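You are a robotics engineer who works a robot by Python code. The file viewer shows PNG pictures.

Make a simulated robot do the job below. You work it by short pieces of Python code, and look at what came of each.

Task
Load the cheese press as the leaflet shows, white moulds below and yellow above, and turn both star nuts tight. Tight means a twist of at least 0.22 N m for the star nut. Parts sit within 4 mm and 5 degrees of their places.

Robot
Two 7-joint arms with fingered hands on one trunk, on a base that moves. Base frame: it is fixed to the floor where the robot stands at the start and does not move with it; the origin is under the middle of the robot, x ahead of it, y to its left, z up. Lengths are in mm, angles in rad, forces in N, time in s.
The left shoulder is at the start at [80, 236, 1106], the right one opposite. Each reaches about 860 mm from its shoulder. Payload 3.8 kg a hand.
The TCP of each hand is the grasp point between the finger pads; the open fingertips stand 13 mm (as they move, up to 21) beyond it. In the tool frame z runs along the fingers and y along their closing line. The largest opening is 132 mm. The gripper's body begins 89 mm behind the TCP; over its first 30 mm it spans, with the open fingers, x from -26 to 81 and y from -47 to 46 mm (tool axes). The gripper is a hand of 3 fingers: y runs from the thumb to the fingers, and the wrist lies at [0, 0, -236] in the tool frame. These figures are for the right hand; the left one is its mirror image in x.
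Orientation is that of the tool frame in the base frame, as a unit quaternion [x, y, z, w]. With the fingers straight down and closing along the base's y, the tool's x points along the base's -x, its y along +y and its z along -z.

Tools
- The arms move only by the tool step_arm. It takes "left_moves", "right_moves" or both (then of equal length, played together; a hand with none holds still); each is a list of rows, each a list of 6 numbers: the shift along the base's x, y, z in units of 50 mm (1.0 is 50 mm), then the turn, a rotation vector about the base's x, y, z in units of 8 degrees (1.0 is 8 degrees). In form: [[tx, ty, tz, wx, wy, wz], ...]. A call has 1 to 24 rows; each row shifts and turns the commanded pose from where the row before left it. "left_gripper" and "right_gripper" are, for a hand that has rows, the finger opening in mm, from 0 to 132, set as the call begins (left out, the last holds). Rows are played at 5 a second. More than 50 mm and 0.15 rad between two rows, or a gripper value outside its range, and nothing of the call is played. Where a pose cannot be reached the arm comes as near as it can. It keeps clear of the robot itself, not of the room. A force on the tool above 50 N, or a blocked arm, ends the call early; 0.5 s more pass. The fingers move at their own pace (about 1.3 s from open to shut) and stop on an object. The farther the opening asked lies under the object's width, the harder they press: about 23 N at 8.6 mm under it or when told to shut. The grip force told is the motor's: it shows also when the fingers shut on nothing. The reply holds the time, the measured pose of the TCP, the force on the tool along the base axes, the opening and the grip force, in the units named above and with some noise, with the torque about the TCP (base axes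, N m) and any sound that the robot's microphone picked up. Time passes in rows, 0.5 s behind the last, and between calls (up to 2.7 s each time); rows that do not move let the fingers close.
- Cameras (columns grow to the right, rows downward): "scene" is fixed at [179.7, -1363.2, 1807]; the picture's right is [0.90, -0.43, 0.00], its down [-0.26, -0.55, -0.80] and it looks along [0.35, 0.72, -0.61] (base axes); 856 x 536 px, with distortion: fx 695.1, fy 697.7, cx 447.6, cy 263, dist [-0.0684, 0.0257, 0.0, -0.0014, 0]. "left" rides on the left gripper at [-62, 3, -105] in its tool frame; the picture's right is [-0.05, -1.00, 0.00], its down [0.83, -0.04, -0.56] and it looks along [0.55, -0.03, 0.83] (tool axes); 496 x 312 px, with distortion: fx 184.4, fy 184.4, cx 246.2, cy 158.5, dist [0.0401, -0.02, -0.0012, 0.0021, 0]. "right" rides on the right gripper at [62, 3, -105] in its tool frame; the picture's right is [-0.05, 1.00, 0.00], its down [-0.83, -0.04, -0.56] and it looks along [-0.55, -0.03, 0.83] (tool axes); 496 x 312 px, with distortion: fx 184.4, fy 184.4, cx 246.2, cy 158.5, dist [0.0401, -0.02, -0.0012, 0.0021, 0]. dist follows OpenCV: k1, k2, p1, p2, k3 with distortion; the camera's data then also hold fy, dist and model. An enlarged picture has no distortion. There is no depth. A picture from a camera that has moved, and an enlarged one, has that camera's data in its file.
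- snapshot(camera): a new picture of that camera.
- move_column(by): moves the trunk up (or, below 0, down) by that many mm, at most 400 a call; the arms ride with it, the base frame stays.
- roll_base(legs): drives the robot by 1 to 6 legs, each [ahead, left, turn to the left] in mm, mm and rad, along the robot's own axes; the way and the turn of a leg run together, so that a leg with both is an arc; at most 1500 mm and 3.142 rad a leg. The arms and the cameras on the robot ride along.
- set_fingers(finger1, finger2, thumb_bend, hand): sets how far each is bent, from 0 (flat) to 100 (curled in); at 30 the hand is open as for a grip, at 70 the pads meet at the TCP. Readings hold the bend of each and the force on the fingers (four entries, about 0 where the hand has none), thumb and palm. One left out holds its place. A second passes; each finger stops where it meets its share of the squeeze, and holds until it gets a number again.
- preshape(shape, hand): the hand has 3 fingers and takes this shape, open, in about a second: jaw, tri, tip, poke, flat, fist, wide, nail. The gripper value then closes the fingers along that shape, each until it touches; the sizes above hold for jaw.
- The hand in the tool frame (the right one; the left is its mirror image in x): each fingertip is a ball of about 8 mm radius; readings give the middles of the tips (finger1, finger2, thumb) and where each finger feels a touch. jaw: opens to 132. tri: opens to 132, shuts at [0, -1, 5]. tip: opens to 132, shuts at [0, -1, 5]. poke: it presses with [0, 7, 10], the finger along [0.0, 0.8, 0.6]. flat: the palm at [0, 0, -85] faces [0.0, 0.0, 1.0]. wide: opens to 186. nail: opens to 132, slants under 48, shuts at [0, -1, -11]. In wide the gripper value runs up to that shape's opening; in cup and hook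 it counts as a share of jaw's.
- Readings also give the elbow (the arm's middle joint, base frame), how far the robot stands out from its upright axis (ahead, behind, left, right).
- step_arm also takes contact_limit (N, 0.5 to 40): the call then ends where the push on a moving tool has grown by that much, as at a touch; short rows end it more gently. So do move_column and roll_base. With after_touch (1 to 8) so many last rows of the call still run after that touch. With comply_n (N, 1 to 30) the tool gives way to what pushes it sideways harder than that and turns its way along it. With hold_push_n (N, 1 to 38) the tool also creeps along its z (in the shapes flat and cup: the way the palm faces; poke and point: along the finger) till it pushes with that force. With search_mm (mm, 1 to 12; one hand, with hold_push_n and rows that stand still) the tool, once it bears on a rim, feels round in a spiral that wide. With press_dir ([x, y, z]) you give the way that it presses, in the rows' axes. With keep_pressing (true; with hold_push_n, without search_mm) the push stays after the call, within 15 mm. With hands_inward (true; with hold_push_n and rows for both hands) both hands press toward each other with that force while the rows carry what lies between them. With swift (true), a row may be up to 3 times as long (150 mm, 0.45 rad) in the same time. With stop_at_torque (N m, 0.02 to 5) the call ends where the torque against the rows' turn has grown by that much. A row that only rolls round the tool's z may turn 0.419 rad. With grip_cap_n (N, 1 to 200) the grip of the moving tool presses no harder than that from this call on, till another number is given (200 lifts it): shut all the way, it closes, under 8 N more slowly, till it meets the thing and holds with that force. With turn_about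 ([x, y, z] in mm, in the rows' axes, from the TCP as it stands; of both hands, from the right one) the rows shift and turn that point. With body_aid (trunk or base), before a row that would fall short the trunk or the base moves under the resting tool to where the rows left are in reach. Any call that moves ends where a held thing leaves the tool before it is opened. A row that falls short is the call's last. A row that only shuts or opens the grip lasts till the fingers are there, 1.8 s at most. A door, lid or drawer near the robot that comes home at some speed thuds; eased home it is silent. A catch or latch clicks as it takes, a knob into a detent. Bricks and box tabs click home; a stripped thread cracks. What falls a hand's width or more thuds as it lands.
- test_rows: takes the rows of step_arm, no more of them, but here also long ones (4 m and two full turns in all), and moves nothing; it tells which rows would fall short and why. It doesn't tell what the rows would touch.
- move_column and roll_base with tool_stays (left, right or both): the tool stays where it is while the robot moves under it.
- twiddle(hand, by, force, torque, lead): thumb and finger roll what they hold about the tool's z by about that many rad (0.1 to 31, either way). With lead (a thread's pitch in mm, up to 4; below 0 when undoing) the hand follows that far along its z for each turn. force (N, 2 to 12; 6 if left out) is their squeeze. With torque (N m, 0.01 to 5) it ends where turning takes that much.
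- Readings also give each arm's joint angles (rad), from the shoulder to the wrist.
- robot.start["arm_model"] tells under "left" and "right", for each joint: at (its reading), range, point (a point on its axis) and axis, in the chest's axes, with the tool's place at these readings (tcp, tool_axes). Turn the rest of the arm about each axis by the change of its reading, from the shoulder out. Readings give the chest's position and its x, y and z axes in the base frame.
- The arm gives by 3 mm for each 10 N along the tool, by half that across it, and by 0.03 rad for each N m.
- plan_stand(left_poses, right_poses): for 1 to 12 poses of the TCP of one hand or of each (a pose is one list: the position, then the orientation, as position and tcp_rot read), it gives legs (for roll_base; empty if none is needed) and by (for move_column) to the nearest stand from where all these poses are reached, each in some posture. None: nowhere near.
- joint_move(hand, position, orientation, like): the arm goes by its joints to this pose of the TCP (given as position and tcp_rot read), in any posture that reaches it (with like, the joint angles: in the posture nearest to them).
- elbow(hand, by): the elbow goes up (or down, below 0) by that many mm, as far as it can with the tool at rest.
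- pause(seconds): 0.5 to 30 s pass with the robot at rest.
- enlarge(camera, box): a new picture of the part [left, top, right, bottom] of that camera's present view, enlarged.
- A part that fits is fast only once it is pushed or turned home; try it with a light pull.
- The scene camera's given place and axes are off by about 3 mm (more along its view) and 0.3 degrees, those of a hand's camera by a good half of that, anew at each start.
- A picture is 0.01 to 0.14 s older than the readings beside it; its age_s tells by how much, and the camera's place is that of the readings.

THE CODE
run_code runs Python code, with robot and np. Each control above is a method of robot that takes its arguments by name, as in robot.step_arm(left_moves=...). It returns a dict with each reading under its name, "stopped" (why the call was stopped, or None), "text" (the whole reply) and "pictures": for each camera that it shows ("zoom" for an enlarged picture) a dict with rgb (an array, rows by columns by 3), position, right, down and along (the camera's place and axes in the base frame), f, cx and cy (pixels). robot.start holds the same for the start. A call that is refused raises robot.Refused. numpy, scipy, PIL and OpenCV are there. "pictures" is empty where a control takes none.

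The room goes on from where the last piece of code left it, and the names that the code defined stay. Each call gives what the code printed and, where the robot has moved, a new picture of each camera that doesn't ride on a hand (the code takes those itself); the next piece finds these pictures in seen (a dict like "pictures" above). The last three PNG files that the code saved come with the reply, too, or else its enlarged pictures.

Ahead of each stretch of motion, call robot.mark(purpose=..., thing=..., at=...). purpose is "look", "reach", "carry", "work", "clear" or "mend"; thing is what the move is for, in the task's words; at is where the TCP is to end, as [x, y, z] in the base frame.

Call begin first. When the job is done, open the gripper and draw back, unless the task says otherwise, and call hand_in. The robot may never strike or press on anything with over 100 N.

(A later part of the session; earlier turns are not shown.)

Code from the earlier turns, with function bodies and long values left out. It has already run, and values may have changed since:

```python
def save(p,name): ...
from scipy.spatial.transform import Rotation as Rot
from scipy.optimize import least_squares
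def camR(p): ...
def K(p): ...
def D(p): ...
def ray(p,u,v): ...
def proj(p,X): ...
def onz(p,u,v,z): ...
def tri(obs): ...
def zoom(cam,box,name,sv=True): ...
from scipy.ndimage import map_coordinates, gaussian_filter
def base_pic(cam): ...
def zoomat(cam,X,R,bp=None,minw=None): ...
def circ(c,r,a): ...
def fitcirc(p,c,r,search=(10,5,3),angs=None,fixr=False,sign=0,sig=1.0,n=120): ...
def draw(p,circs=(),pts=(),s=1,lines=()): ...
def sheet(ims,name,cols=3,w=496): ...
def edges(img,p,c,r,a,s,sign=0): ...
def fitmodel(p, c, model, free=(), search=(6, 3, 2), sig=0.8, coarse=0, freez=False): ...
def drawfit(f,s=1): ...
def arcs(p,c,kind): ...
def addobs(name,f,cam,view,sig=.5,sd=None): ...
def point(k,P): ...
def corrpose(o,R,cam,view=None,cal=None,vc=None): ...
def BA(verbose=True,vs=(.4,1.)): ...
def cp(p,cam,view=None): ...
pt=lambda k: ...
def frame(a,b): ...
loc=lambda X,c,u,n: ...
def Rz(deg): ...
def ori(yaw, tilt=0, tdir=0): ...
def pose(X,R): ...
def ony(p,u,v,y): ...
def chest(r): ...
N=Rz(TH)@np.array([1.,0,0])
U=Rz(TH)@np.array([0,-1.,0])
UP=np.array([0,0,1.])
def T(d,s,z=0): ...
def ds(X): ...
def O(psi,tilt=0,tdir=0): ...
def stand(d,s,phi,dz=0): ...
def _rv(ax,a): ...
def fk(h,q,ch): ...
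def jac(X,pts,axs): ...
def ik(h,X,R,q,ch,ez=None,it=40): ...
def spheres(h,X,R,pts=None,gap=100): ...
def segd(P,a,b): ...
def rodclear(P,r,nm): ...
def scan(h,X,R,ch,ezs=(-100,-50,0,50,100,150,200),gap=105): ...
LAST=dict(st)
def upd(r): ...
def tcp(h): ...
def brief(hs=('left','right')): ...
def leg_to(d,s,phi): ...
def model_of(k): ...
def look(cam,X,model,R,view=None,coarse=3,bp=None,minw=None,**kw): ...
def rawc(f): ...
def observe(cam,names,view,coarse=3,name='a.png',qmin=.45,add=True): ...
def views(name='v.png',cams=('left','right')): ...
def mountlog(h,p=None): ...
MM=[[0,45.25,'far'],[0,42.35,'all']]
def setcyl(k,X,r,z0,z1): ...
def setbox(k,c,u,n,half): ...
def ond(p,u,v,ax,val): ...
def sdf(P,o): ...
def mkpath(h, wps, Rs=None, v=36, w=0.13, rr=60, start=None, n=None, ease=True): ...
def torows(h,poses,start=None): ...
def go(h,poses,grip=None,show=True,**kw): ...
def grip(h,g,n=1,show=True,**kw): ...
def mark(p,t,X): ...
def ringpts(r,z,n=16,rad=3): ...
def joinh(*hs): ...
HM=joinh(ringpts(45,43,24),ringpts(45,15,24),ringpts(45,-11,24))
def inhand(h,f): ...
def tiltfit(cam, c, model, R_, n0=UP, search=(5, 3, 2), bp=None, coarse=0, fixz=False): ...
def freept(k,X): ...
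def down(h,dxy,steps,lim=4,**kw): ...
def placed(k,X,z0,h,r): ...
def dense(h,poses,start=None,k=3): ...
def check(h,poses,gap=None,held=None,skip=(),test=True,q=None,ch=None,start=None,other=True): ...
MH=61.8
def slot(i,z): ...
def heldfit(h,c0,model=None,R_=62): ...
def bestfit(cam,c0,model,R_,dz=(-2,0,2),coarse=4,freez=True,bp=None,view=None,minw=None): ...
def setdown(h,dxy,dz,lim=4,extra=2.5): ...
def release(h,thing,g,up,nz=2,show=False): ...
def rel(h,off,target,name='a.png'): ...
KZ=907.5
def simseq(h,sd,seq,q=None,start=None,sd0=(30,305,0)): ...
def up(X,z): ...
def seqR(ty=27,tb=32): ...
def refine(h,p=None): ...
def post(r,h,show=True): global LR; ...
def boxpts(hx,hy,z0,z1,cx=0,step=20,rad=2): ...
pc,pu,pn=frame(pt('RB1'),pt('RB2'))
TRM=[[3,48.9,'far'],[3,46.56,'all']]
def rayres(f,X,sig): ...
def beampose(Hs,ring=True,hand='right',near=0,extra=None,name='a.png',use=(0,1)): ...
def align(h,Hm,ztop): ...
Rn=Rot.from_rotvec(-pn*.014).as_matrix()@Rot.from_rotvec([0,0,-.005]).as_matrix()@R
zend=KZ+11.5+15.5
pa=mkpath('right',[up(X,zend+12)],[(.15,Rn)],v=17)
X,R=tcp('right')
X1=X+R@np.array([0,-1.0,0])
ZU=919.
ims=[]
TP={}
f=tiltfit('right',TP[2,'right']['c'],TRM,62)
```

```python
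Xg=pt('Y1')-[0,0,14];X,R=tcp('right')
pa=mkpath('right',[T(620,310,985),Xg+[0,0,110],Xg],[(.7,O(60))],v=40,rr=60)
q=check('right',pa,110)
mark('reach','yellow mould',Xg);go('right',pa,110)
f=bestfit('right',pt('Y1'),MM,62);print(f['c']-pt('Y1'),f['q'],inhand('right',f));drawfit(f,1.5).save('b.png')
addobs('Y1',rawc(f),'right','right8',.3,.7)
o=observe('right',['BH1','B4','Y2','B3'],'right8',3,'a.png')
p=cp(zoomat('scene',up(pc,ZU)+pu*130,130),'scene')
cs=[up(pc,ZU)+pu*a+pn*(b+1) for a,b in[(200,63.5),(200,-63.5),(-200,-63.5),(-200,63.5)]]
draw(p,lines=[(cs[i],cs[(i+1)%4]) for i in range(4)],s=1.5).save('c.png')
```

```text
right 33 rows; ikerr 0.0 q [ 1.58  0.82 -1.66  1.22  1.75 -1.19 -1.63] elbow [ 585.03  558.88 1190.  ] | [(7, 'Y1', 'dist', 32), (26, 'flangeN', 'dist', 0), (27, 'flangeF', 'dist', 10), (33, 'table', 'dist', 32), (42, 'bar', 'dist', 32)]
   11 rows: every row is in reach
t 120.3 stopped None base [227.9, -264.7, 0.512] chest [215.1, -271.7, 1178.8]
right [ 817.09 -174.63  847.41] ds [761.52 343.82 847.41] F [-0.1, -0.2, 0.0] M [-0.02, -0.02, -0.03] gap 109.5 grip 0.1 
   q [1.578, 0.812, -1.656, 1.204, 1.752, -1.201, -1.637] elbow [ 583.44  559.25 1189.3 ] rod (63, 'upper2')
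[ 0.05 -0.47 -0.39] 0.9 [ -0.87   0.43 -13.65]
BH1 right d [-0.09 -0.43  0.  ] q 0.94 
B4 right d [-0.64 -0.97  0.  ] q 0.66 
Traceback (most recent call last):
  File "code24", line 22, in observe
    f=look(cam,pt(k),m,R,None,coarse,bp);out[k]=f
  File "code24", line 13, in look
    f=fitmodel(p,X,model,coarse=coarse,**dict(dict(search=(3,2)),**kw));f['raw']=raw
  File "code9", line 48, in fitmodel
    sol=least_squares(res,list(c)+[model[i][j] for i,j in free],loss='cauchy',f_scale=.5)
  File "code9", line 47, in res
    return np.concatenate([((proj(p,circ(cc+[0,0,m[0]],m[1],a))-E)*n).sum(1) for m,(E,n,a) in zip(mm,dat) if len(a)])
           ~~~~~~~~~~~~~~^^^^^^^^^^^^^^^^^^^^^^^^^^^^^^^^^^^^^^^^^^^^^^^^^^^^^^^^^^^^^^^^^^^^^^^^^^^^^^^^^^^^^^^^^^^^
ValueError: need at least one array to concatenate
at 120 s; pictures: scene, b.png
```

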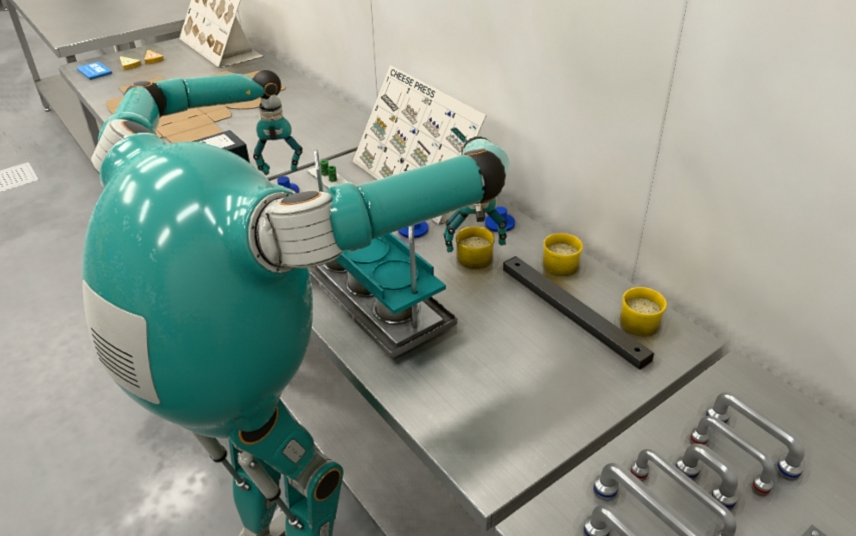

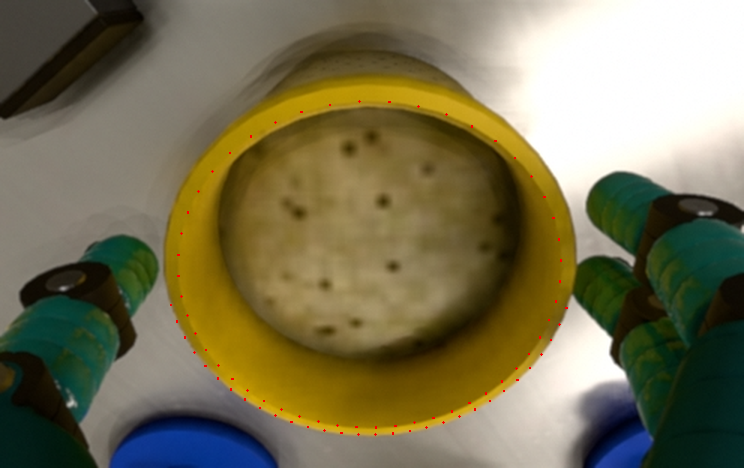

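```python
p=cp(zoomat('scene',up(pc,ZU)+pu*130,110),'scene')
cs=[up(pc,ZU)+pu*a+pn*(b+1) for a,b in[(200,63.5),(200,-63.5),(-200,-63.5),(-200,63.5)]]
draw(p,lines=[(cs[i],cs[(i+1)%4]) for i in range(4)],s=1.6).save('c.png')
grip('right',60,show=False,grip_cap_n=15)
X,R=tcp('right');f=bestfit('right',X+[0,0,14],MM,62);off=inhand('right',f);print(off,f['q'],LAST['right_grasp_force'])
TS={i:slot(i,ZU+MH)+pn*.8 for i in(1,2,3)}
Xp=TS[1]-O(60)@off
pcar=mkpath('right',[up(X,960),T(690,300,1020),T(590,200,1025),up(Xp,1020),Xp+[0,0,12]],O(60),v=36,rr=45)
q=check('right',pcar,88,HM,skip=('Y1','table'))
```

```text
[ -0.86  -0.99 -13.65] 0.8625 15.2
right 45 rows; ikerr 0.0 q [ 1.98  0.62 -1.57  1.92  1.82 -1.27 -0.68] elbow [ 565.4   464.29 1298.19] | [(14, 'flangeN', 'held', 44), (14, 'tray', 'held', 44), (15, 'flangeF', 'held', 44), (19, 'rod1', 'prox', 35), (35, 'B5', 'held', 44), (35, 'bar', 'held', 2), (44, 'W3', 'held', 44)]
   15 rows: every row is in reach
at 122 s; pictures: scene, c.png
```

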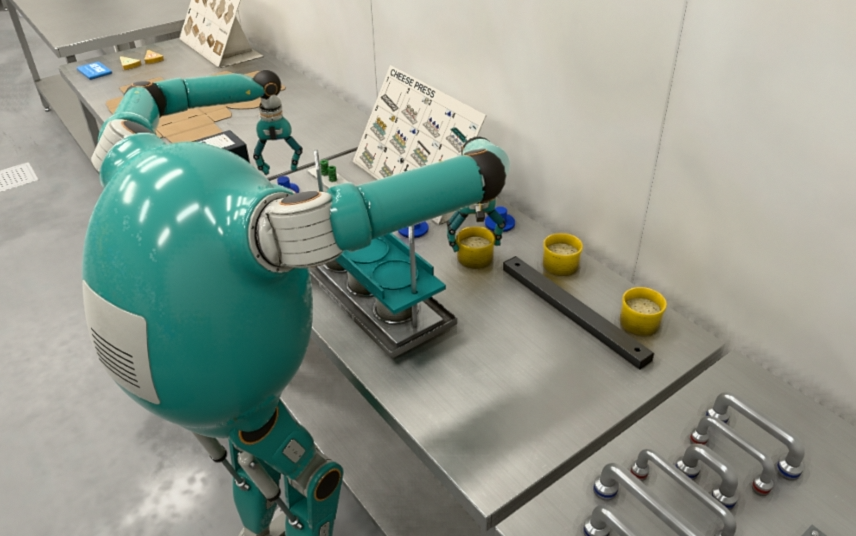

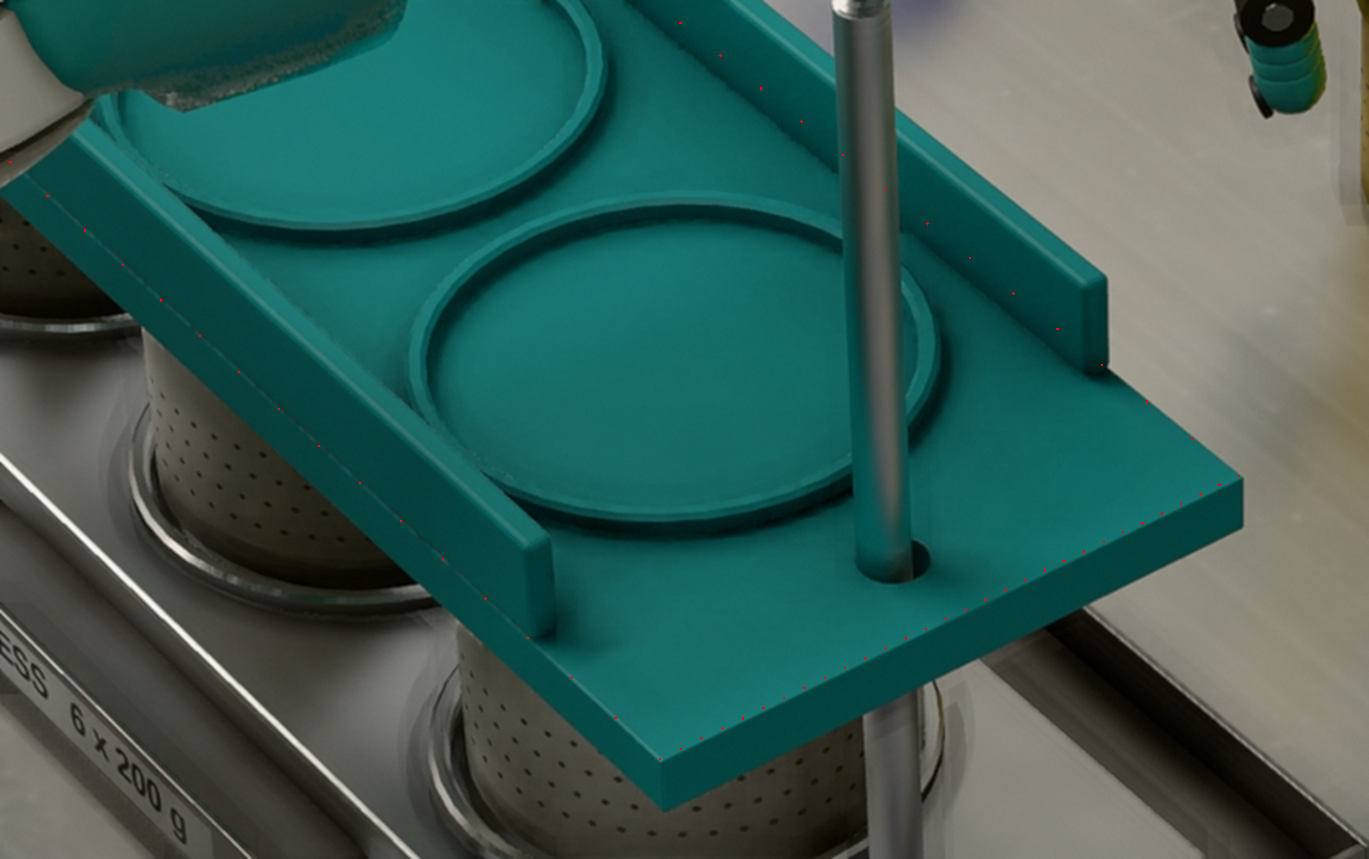

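```python
mark('carry','yellow mould',Xp);go('right',pcar)
def mouldrel(h,off,tg,scene=True):
    X,R=tcp(h);f=bestfit(h,X+R@off,MM,62,coarse=2);ft=tiltfit(h,f['c'],MM,62,search=(3,2))
    print('hand (d,s,z)',ds(f['c']-tg),round(f['q'],2),'tilt',ds(ft['n'])*57.3,round(ft['q'],2));ims=[drawfit(f)]
    if scene:
        fs=look('scene',f['c'],MM,62,coarse=3);print('scene',ds(fs['c']-tg),round(fs['q'],2));ims.append(drawfit(fs))
    sheet(ims,'a.png',2,600);return f
f=mouldrel('right',off,TS[1])
```

```text
EXTRA {'right_touch': [[9.3, 42.5, 5.1], [-9.7, 42.4, 5.7], [2.1, -46.6, 3.9]]}
t 125.2 stopped None base [227.9, -264.7, 0.512] chest [212.8, -272.9, 1181.4]
right [516.74 -78.67 979.84] ds [488.33 186.39 979.84] F [1.2, -0.9, -2.7] M [-0.01, 0.01, 0.02] gap 80.9 grip 14.9 
   q [1.976, 0.62, -1.58, 1.911, 1.815, -1.257, -0.681] elbow [ 563.52  465.19 1299.  ] rod (20, 'box1')
hand (d,s,z) [-0.89 -0.85 12.38] 0.86 tilt [-0.58 -0.77 57.29] 0.89
scene [ 1.92  0.57 12.38] 0.21
at 125 s; pictures: scene, a.png
```

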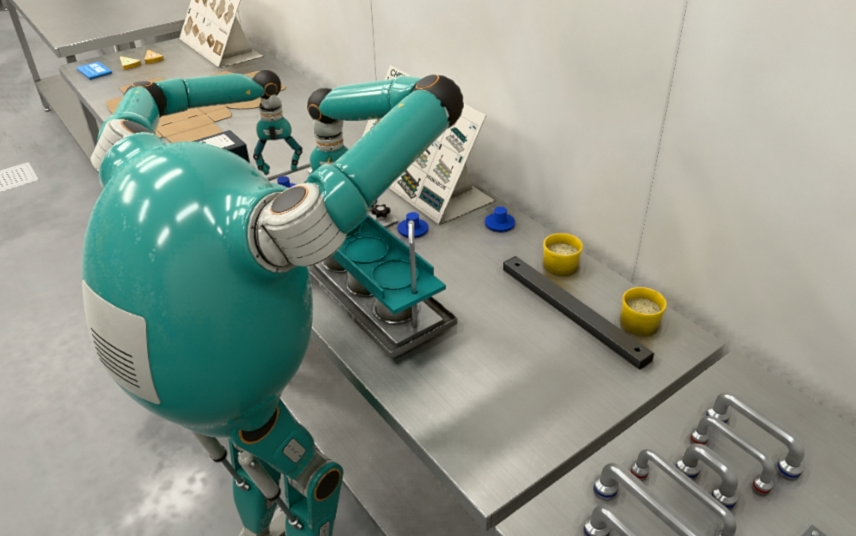

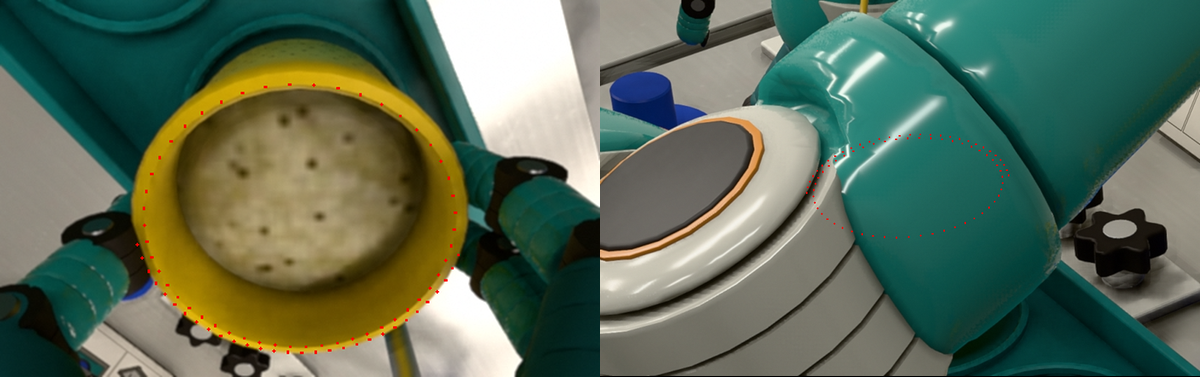

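```python
setdown('right',(N*.4+U*.4)[:2],12.4)
X,R=tcp('right');f=bestfit('right',X+R@off,MM,62,coarse=2);e=f['c']-TS[1];print(ds(e),f['q']);YP={}
if abs(e[2])<1.8:
    YP[1]=f['c'];setcyl('Y1',f['c'],45.3,ZU,ZU+62)
    release('right','yellow mould',110,52)
    X,R=tcp('right');ty=24;R2=O(0,ty,0);Xg=pt('Y2')-[0,0,17]
    pa=mkpath('right',[T(610,225,X[2]+5),Xg-R2[:,2]*130,Xg],[(.12,R),(.8,R2)],v=42,rr=55)
    q=check('right',pa,110)
    R3=O(-65,ty,-65);Xp=TS[2]-[0,0,17]
    pcar=mkpath('right',[up(Xg,930),T(760,400,1010),T(610,320,1025),up(Xp,1025),Xp+[0,0,12]],[(.1,R2),(.75,R3)],v=38,rr=45,start=pa[-1])
    def held_in(R,H): return ((H[0]*[1,1,-1])@R,H[1])
    q=check('right',pcar,88,held_in(R2,HM),skip=('Y2','table'),q=q,start=pa[-1],test=False)
```

```text
EXTRA {'right_touch': [[9.7, 42.0, 5.5], [-9.6, 41.6, 5.2], [2.5, -46.0, 3.9]], 'stopped in row 6 (right hand)': "the force on the tool changed by as much as was asked; the commanded pose now lies on the row's line, as far along as the tool got"}
t 127.0 stopped stopped in row 6 (right hand): the force on the tool changed by as much as was asked; the commanded pose now lies on the row's line, as far along as the tool got base [227.9, -264.6, 0.512] chest [212.9, -272.9, 1181.3]
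right [518.63 -79.01 968.64] ds [490.11 187.12 968.64] F [0.2, -0.7, -1.3] M [-0.01, 0.04, -0.04] gap 80.3 grip 14.7 
   q [1.965, 0.613, -1.602, 1.911, 1.798, -1.234, -0.681] elbow [ 565.81  464.97 1295.3 ] rod (22, 'box1')
[1.03 0.15 1.53] 0.90625
right 48 rows; ikerr 0.0 q [ 1.48  0.99 -1.73  1.05  1.54 -0.8  -0.78] elbow [ 570.52  620.53 1182.32] | [(5, 'Y2', 'dist', 47), (23, 'rod1', 'prox', 3), (25, 'Y1', 'dist', 2), (26, 'table', 'dist', 47)]
   16 rows: every row is in reach
right 54 rows; ikerr 0.0 q [ 2.03  0.62 -1.69  2.07  1.81 -1.54  1.64] elbow [ 557.03  460.45 1315.07] | [(11, 'tray', 'held', 53), (14, 'flangeF', 'held', 53), (15, 'flangeN', 'held', 51), (20, 'Y1', 'held', 53), (32, 'B6', 'held', 53), (38, 'bar', 'held', 2), (41, 'W1', 'held', 53)]
at 129 s; pictures: scene, 554_zoom.png
```

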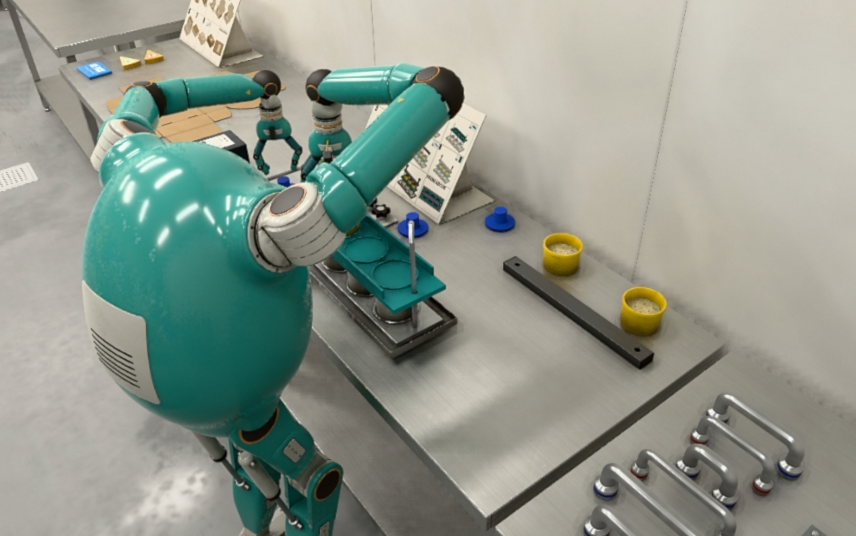

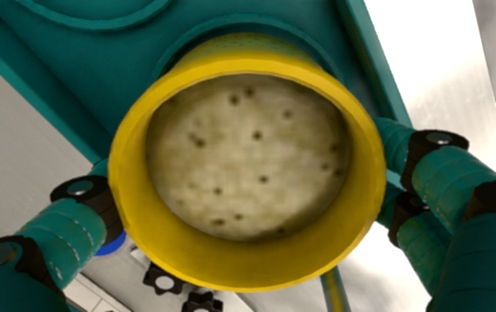

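```python
f=bestfit('right',YP[1],MM,62,coarse=2);ft=tiltfit('right',f['c'],MM,62,search=(3,2));print('Y1',ds(f['c']-slot(1,ZU+MH)),f['q'],ds(ft['n'])*57.3);YP[1]=f['c']
X,R=tcp('right');Xg=pt('Y2')-[0,0,20]-R2[:,2]*5
pa=mkpath('right',[T(610,225,X[2]+5),Xg-R2[:,2]*130,Xg],[(.12,R),(.8,R2)],v=42,rr=55)
mark('reach','yellow mould',Xg);go('right',pa,114)
f=bestfit('right',pt('Y2'),MM,62);print(f['c']-pt('Y2'),f['q'],ds(f['c']-(tcp('right')[0]+tcp('right')[1][:,2]*5)));drawfit(f,1.5).save('b.png')
```

```text
Y1 [ 1.45 -0.67 -0.59] 0.95 [ 0.27  0.12 57.3 ]
t 132.9 stopped None base [227.9, -264.7, 0.512] chest [213.3, -272.7, 1181.0]
right [ 988.9  -284.89  847.33] ds [906.06 487.99 847.33] F [0.5, -1.1, 0.0] M [0.01, 0.01, -0.02] gap 113.8 grip 0.1 
   q [1.491, 0.993, -1.726, 1.059, 1.545, -0.803, -0.78] elbow [ 573.88  620.31 1185.  ] rod (92, 'upper2')
[0.15 1.07 1.04] 0.8375 [-1.13  1.21 19.74]
at 133 s; pictures: scene, b.png
```

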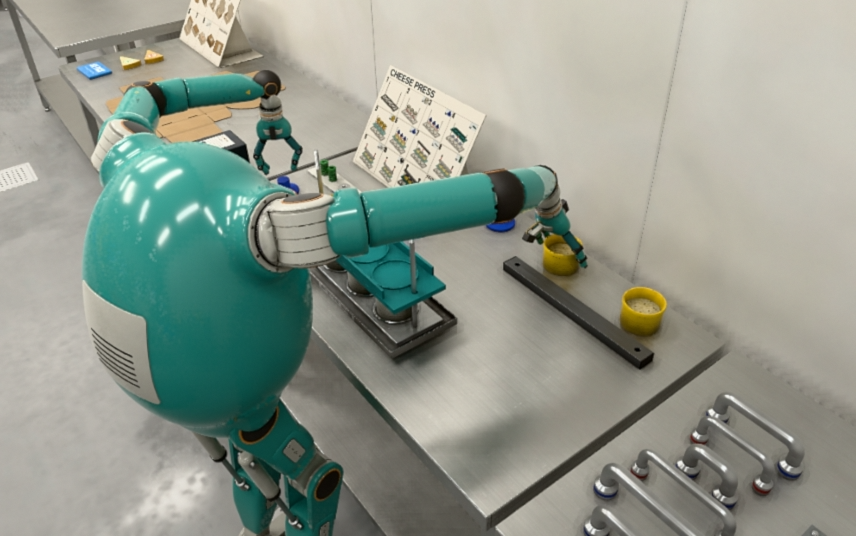

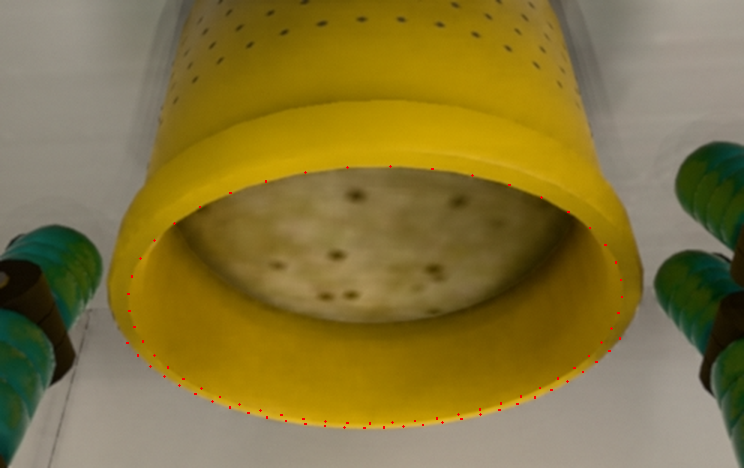

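```python
grip('right',60);print(LAST['right_fingertips'])
X,R=tcp('right');f=bestfit('right',pt('Y2'),MM,62);ft=tiltfit('right',f['c'],MM,62,search=(3,2));off=inhand('right',f);print(off,f['q'],ds(ft['n'])*57.3,ft['q'],ft['c']-f['c'])
R3=Rz(-65)@R;Xp=TS[2]-R3@off
pcar=mkpath('right',[up(X,930),T(760,400,1010),T(610,320,1025),up(Xp,1025),Xp+[0,0,13]],[(.1,R),(.75,R3)],v=38,rr=45)
q=check('right',pcar,88,held_in(R,HM),skip=('Y2','table'))
```

```text
EXTRA {'left_mean force': [-0.13, -0.06, 0.12], 'right_mean force': [0.18, -0.11, 0.06], 'right_touch': [[9.7, 41.2, 5.9], [-10.9, 40.1, 5.1], [-0.4, -48.0, 5.7]]}
t 134.4 stopped None base [227.9, -264.7, 0.512] chest [213.9, -272.5, 1179.0]
right [ 988.89 -285.29  847.08] ds [905.97 488.38 847.08] F [0.4, 0.3, 1.3] M [-0.01, 0.0, -0.03] gap 79.0 grip 15.6 
   q [1.491, 0.995, -1.726, 1.061, 1.541, -0.801, -0.777] elbow [ 573.88  620.31 1185.  ] rod (91, 'upper2')
[[11.9, 47.0, 4.5], [-12.1, 44.5, 4.8], [-0.1, -54.0, 3.5]]
[ -7.07  -3.   -13.53] 0.825 [ 0.12  0.07 57.3 ] 0.8125 [-0.12 -0.04  0.08]
right 51 rows; ikerr 0.0 q [ 2.04  0.62 -1.68  2.07  1.82 -1.55  1.63] elbow [ 557.44  461.11 1314.98] | [(11, 'flangeF', 'held', 49), (13, 'tray', 'held', 50), (17, 'Y1', 'held', 47), (17, 'flangeN', 'held', 49), (32, 'B6', 'held', 50), (37, 'bar', 'held', 0), (44, 'W1', 'held', 50)]
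   17 rows: every row is in reach
at 134 s; pictures: scene, 574_zoom.png, 576_zoom.png
```

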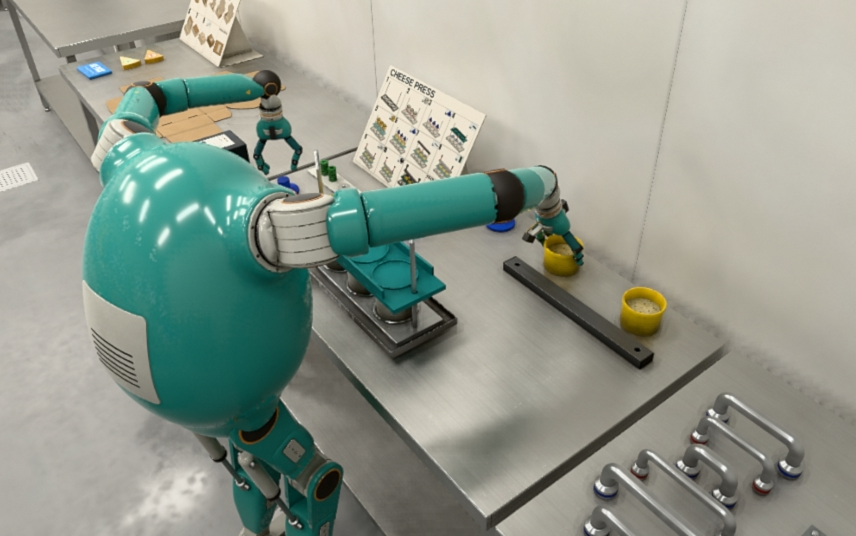

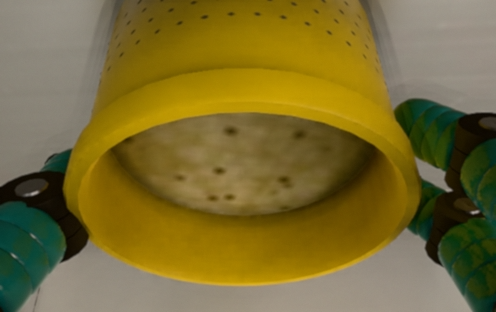

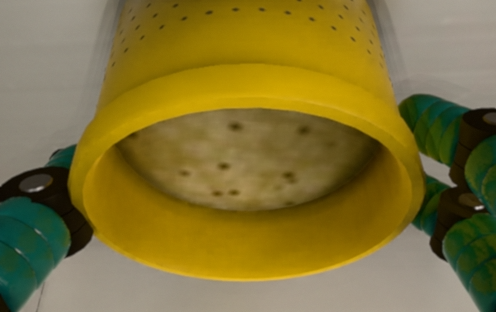

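```python
pcar=mkpath('right',[up(X,930),T(760,400,1015),T(610,320,1034),up(Xp,1034),Xp+[0,0,13]],[(.1,R),(.75,R3)],v=38,rr=42)
mark('carry','yellow mould',Xp);go('right',pcar)
f=mouldrel('right',off,TS[2])
```

```text
EXTRA {'right_touch': [[10.0, 40.9, 5.1], [-10.5, 39.9, 4.6], [-1.6, -48.3, 4.8]]}
t 138.5 stopped None base [227.8, -264.7, 0.512] chest [214.5, -273.1, 1180.3]
right [ 543.94 -184.13  978.12] ds [492.56 295.22 978.12] F [0.2, -0.6, -2.5] M [0.0, -0.02, 0.01] gap 78.0 grip 14.8 
   q [2.053, 0.616, -1.696, 2.068, 1.822, -1.531, 1.621] elbow [ 555.74  459.51 1319.2 ] rod (64, 'cam1')
hand (d,s,z) [ 0.83  4.81 11.62] 0.56 tilt [-0.12 -0.02 57.3 ] 0.59
scene [ 3.07  1.27 11.62] 0.29
at 138 s; pictures: scene, a.png
```

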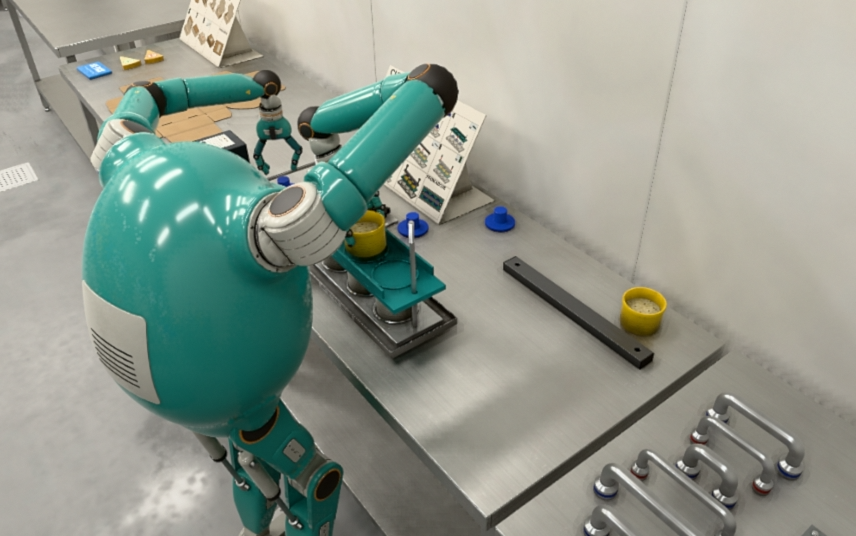

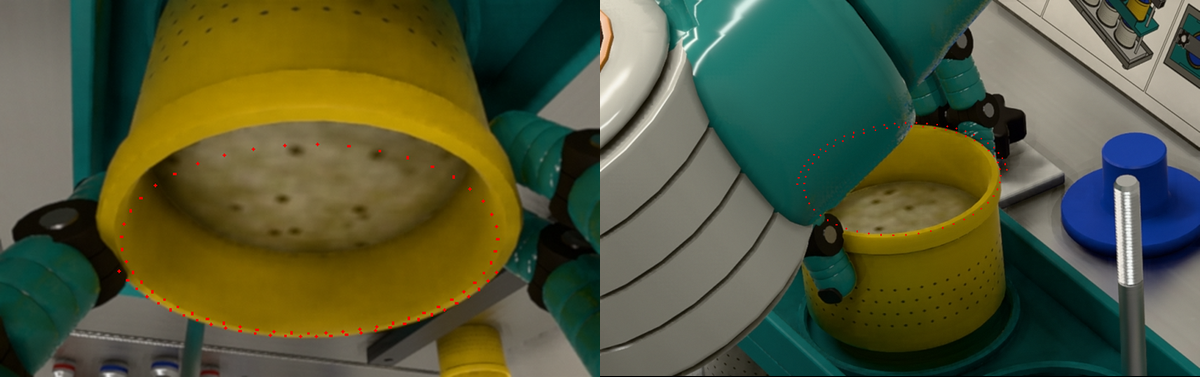

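```python
def rotp(p,c,w):
    Q=Rot.from_rotvec([w[0],w[1],0]).as_matrix();R=camR(p)@Q
    return dict(p,position=c+Q.T@(p['position']-c),right=R[0],down=R[1],along=R[2])
def posefit(cam,c0,model,R_,w0s,coarse=5,bp=None,minw=None,dzs=(0,)):
    bp=bp or base_pic(cam);raw=zoomat(cam,c0,R_,cp(bp,cam),minw=minw);p=cp(raw,cam);img=gaussian_filter(np.asarray(p['rgb'],float),(.8,.8,0));best=None
    for w in w0s:
      for dz in dzs:
        w=np.array(w,float);cs=c0+[0,0,dz]
        try:
            f=fitmodel(rotp(p,cs,w),cs,model,coarse=coarse,search=(5,),freez=True);c=cs+Rot.from_rotvec([w[0],w[1],0]).as_matrix()@(f['c']-cs);ww=w
            for s in(6,4,2):
                pp=rotp(p,c,ww);dat=[edges(img,pp,c+[0,0,m[0]],m[1],arcs(pp,c,m[2]),s) for m in model]
                def res(q):
                    pp=rotp(p,q[:3],q[3:]*.01)
                    return np.concatenate([((proj(pp,circ(q[:3]+[0,0,m[0]],m[1],a))-E)*n).sum(1) for m,(E,n,a) in zip(model,dat) if len(a)])
                sol=least_squares(res,np.r_[c,ww*100],loss='cauchy',f_scale=.5);c=sol.x[:3];ww=sol.x[3:]*.01
        except ValueError: continue
        q=(np.abs(res(sol.x))<.8).sum()/sum(len(arcs(p,c,m[2])) for m in model)
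        if best is None or q>best['q']: best=dict(c=c,n=Rot.from_rotvec([ww[0],ww[1],0]).as_matrix()[:,2],model=model,q=q,p=rotp(p,c,ww),raw=raw,w=ww)
    return best
X,R=tcp('right');ay=R[:2,1]/np.linalg.norm(R[:2,1])
MM3=MM+[[0,45.25,'near'],[-7.5,45.25,'near']]
f=posefit('right',X+R@off,MM,62,[ay*a for a in(-.12,-.06,0,.06,.12)]);print(ds(f['c']-TS[2]),ds(f['n'])*57.3,f['q'])
bs=base_pic('scene');p=cp(zoomat('scene',f['c']-[0,0,25],62),'scene');pp=rotp(p,f['c'],f['w'])
sheet([drawfit(f,1.5),draw(pp,[(f['c'],42.35),(f['c']-[0,0,61],43)])],'a.png',2,744)
```

```text
[-0.83  0.2  12.29] [-0.43 -1.64 57.28] 0.7875
at 138 s; pictures: a.png
```

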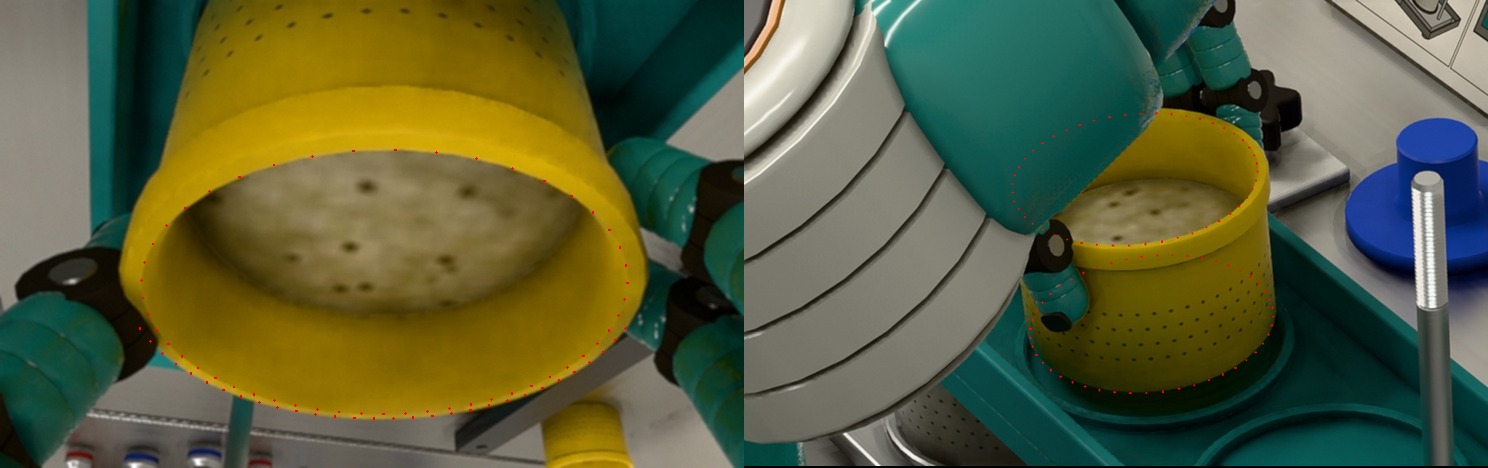

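```python
def lower(h,f,tg,lim=4,extra=2.5,first=4):
    X,R=tcp(h);Q=Rot.from_rotvec(np.cross(f['n'],UP)).as_matrix();dz=f['c'][2]-tg[2]
    Xt=tg+Q@(X-f['c']);Rn=Q@R;hs=[];rem=dz
    while rem>4.5: rem-=min(5 if hs else first,rem-3.5);hs.append(rem)
    k=int(np.ceil((rem+extra)/1.5));hs+=list(np.linspace(rem,-extra,k+1)[1:])
    o=R.T@(f['c']-X);go(h,[(Xt+[0,0,z],Rn) for z in hs],contact_limit=lim);X,R=tcp(h)
    return X+R@o
c=lower('right',f,TS[2]);print(ds(c-TS[2]))
f=posefit('right',c,MM,62,[ay*a for a in(-.03,0,.03)],coarse=3);print(ds(f['c']-TS[2]),ds(f['n'])*57.3,f['q'])
```

```text
EXTRA {'right_touch': [[9.9, 41.1, 6.0], [-11.2, 39.8, 5.1], [-1.4, -48.3, 5.4]], 'stopped in row 6 (right hand)': "the force on the tool changed by as much as was asked; the commanded pose now lies on the row's line, as far along as the tool got"}
t 140.3 stopped stopped in row 6 (right hand): the force on the tool changed by as much as was asked; the commanded pose now lies on the row's line, as far along as the tool got base [227.9, -264.6, 0.512] chest [214.6, -273.1, 1180.3]
right [ 545.63 -183.8   967.23] ds [494.29 295.26 967.23] F [-0.2, -0.4, -2.2] M [-0.01, -0.01, 0.02] gap 77.7 grip 14.6 
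   q [2.025, 0.628, -1.703, 2.082, 1.785, -1.497, 1.63] elbow [ 556.54  464.8  1313.1 ] rod (65, 'cam1')
[1.06 0.69 1.36]
[0.97 0.6  1.49] [ 0.11 -0.03 57.3 ] 0.79375
at 140 s; pictures: scene, 598_zoom.png
```

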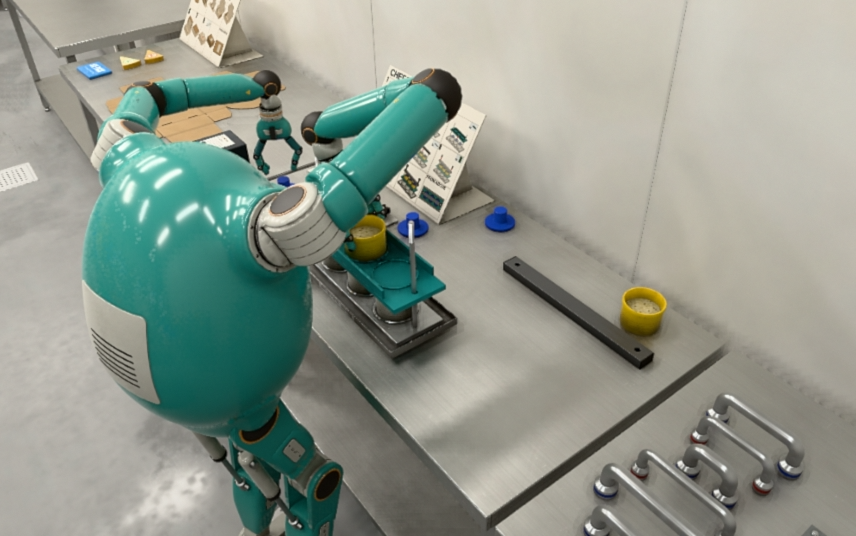

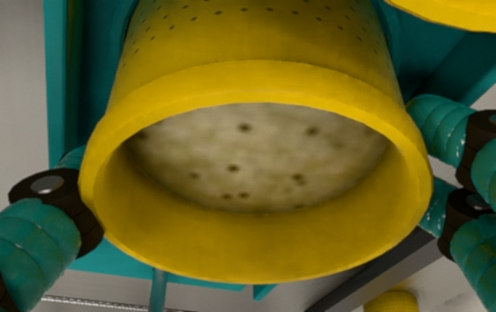

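```python
YP[2]=f['c'];setcyl('Y2',f['c'],45.3,ZU,ZU+62)
release('right','yellow mould',112,55)
f=posefit('right',YP[2]-[0,0,1.5],MM,62,[ay*a for a in(-.02,0,.02)],coarse=3);print('Y2',ds(f['c']-slot(2,ZU+MH)),ds(f['n'])*57.3,f['q']);YP[2]=f['c']
X,R=tcp('right');ty=27;R2=O(-18,ty,-18);Xg=pt('Y3')-[0,0,20]-R2[:,2]*5
pa=mkpath('right',[T(630,340,X[2]+5),Xg-R2[:,2]*135,Xg],[(.1,R),(.75,R2)],v=43,rr=55)
q=check('right',pa,114)
R3=Rz(-47)@R2;Xp=TS[3]-[0,0,17]
pcar=mkpath('right',[up(Xg,930),T(780,560,1015),T(620,400,1034),up(Xp,1034),Xp+[0,0,13]],[(.1,R2),(.75,R3)],v=38,rr=42,start=pa[-1])
q=check('right',pcar,88,held_in(R2,HM),skip=('Y3','table'),q=q,start=pa[-1],test=False)
```

```text
Y2 [1.08 0.87 0.63] [ 0.33 -0.2  57.3 ] 0.7375
right 54 rows; ikerr 0.0 q [ 1.39  1.29 -1.86  0.97  1.77 -0.63 -0.91] elbow [ 527.39  713.42 1194.47] | [(7, 'Y3', 'dist', 53), (27, 'table', 'dist', 53), (28, 'Y2', 'dist', 2)]
   18 rows: every row is in reach
right 60 rows; ikerr 0.0 q [ 2.06  0.88 -1.8   2.39  1.73 -1.52  1.67] elbow [ 556.6   545.94 1333.51] | [(12, 'tray', 'held', 59), (14, 'flangeF', 'held', 59), (15, 'flangeN', 'held', 57), (19, 'Y2', 'held', 54), (21, 'rod2', 'held', 59), (26, 'bar', 'held', 2), (33, 'B2', 'held', 59)]
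at 143 s; pictures: scene, 604_zoom.png
```

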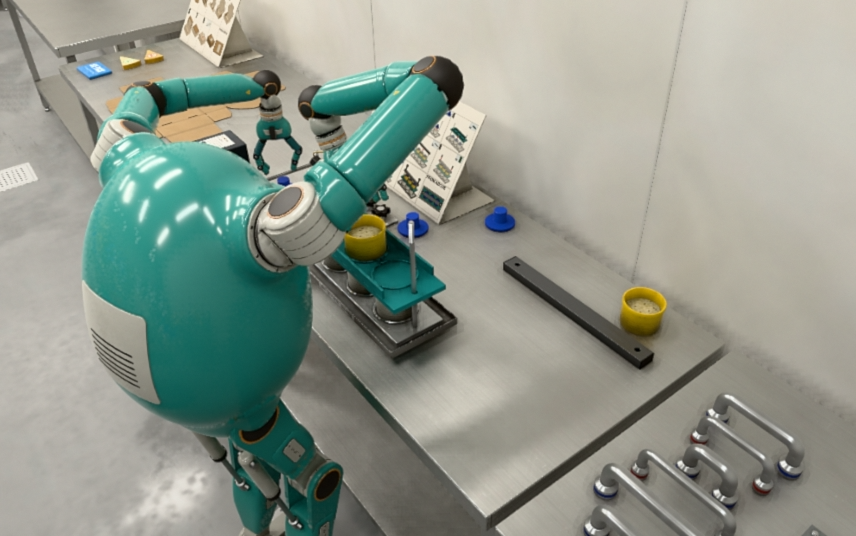

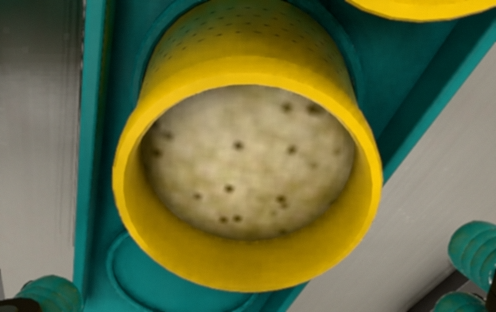

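```python
mark('reach','yellow mould',Xg);go('right',pa,114)
f=bestfit('right',pt('Y3'),MM,62);e=f['c']-(tcp('right')[0]+tcp('right')[1][:,2]*5);print(f['c']-pt('Y3'),f['q'],ds(e));drawfit(f,1.5).save('b.png')
if np.linalg.norm(e[:2])<4 and f['q']>.7:
    grip('right',60)
    X,R=tcp('right');ay=R[:2,1]/np.linalg.norm(R[:2,1]);f=posefit('right',pt('Y3'),MM,62,[ay*a for a in(-.02,0,.02)]);off=inhand('right',f);print(off,f['q'],ds(f['n'])*57.3)
    R3=Rz(-47)@R;Xp=TS[3]-R3@off
    pcar=mkpath('right',[up(X,930),T(780,560,1015),T(620,400,1036),up(Xp,1036),Xp+[0,0,13]],[(.1,R),(.75,R3)],v=38,rr=42)
    q=check('right',pcar,88,held_in(R,HM),skip=('Y3','table'))
```

```text
t 146.9 stopped None base [227.9, -264.7, 0.512] chest [214.0, -273.5, 1180.7]
right [1029.68 -533.18  845.26] ds [893.3  739.28 845.26] F [0.5, -0.1, 0.5] M [-0.02, -0.03, 0.0] gap 113.6 grip 0.1 
   q [1.374, 1.285, -1.854, 0.963, 1.78, -0.63, -0.923] elbow [ 525.11  711.65 1193.6 ] rod (142, 'upper2')
[-0.2  -0.14  0.97] 0.825 [ 1.17  1.11 21.62]
EXTRA {'left_mean force': [-0.18, -0.15, 0.12], 'right_mean force': [-0.03, 0.08, 0.08], 'right_touch': [[10.0, 41.4, 4.8], [-11.7, 42.2, 4.9], [0.0, -45.9, 4.4]]}
t 148.2 stopped None base [227.9, -264.7, 0.512] chest [214.1, -273.5, 1180.7]
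right [1029.77 -533.39  845.49] ds [893.34 739.51 845.49] F [0.6, -0.7, -0.4] M [0.02, -0.01, 0.04] gap 82.1 grip 14.8 
   q [1.375, 1.285, -1.855, 0.965, 1.777, -0.628, -0.92] elbow [ 523.95  712.31 1193.2 ] rod (142, 'upper2')
[-11.12  -2.06 -13.01] 0.8375 [-0.04  0.01 57.3 ]
right 60 rows; ikerr 0.0 q [ 2.06  0.87 -1.8   2.38  1.73 -1.52  1.68] elbow [ 556.28  541.08 1333.86] | [(12, 'tray', 'held', 59), (13, 'flangeF', 'held', 57), (15, 'Y2', 'held', 59), (15, 'flangeN', 'held', 57), (24, 'bar', 'held', 0), (25, 'rod2', 'held', 55), (30, 'B2', 'held', 59)]
   20 rows: every row is in reach
at 148 s; pictures: scene, b.png
```

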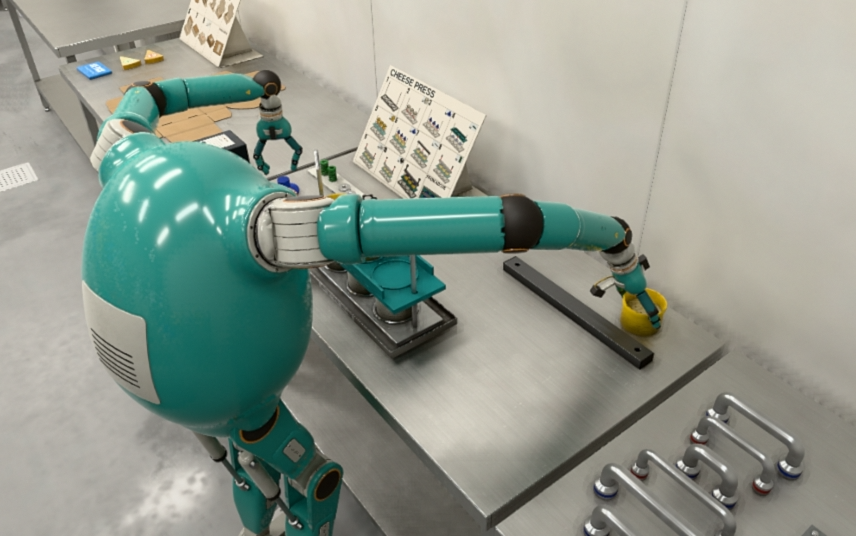

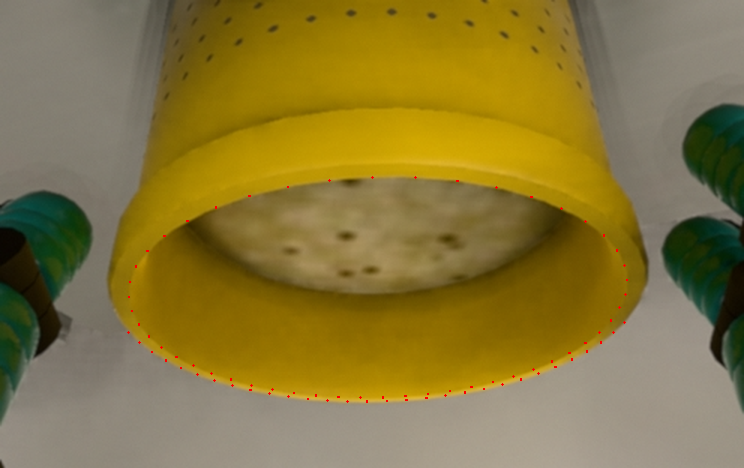

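```python
mark('carry','yellow mould',Xp);go('right',pcar)
X,R=tcp('right');ay=R[:2,1]/np.linalg.norm(R[:2,1]);tg=slot(3,ZU+MH)+pn*.3
f=posefit('right',X+R@off,MM,62,[ay*a for a in(-.1,-.05,0,.05,.1)]);print(ds(f['c']-tg),ds(f['n'])*57.3,f['q'])
p=cp(zoomat('scene',f['c']-[0,0,25],62),'scene');pp=rotp(p,f['c'],f['w'])
sheet([drawfit(f,1.5),draw(pp,[(f['c'],42.35),(f['c']-[0,0,61],43)])],'a.png',2,744)
```

```text
EXTRA {'right_touch': [[10.4, 42.1, 5.0], [-12.5, 42.0, 4.7], [0.2, -45.6, 3.4]]}
t 152.6 stopped None base [227.8, -264.7, 0.512] chest [214.1, -273.6, 1180.8]
right [ 566.33 -287.55  975.99] ds [492.53 401.04 975.99] F [-0.8, 0.7, -3.0] M [0.01, -0.01, 0.01] gap 80.3 grip 15.4 
   q [2.058, 0.869, -1.806, 2.374, 1.728, -1.513, 1.665] elbow [ 556.23  542.19 1331.8 ] rod (54, 'dist2')
[ 2.   -1.52 11.4 ] [ 0.61  0.44 57.3 ] 0.8125
at 153 s; pictures: scene, a.png
```

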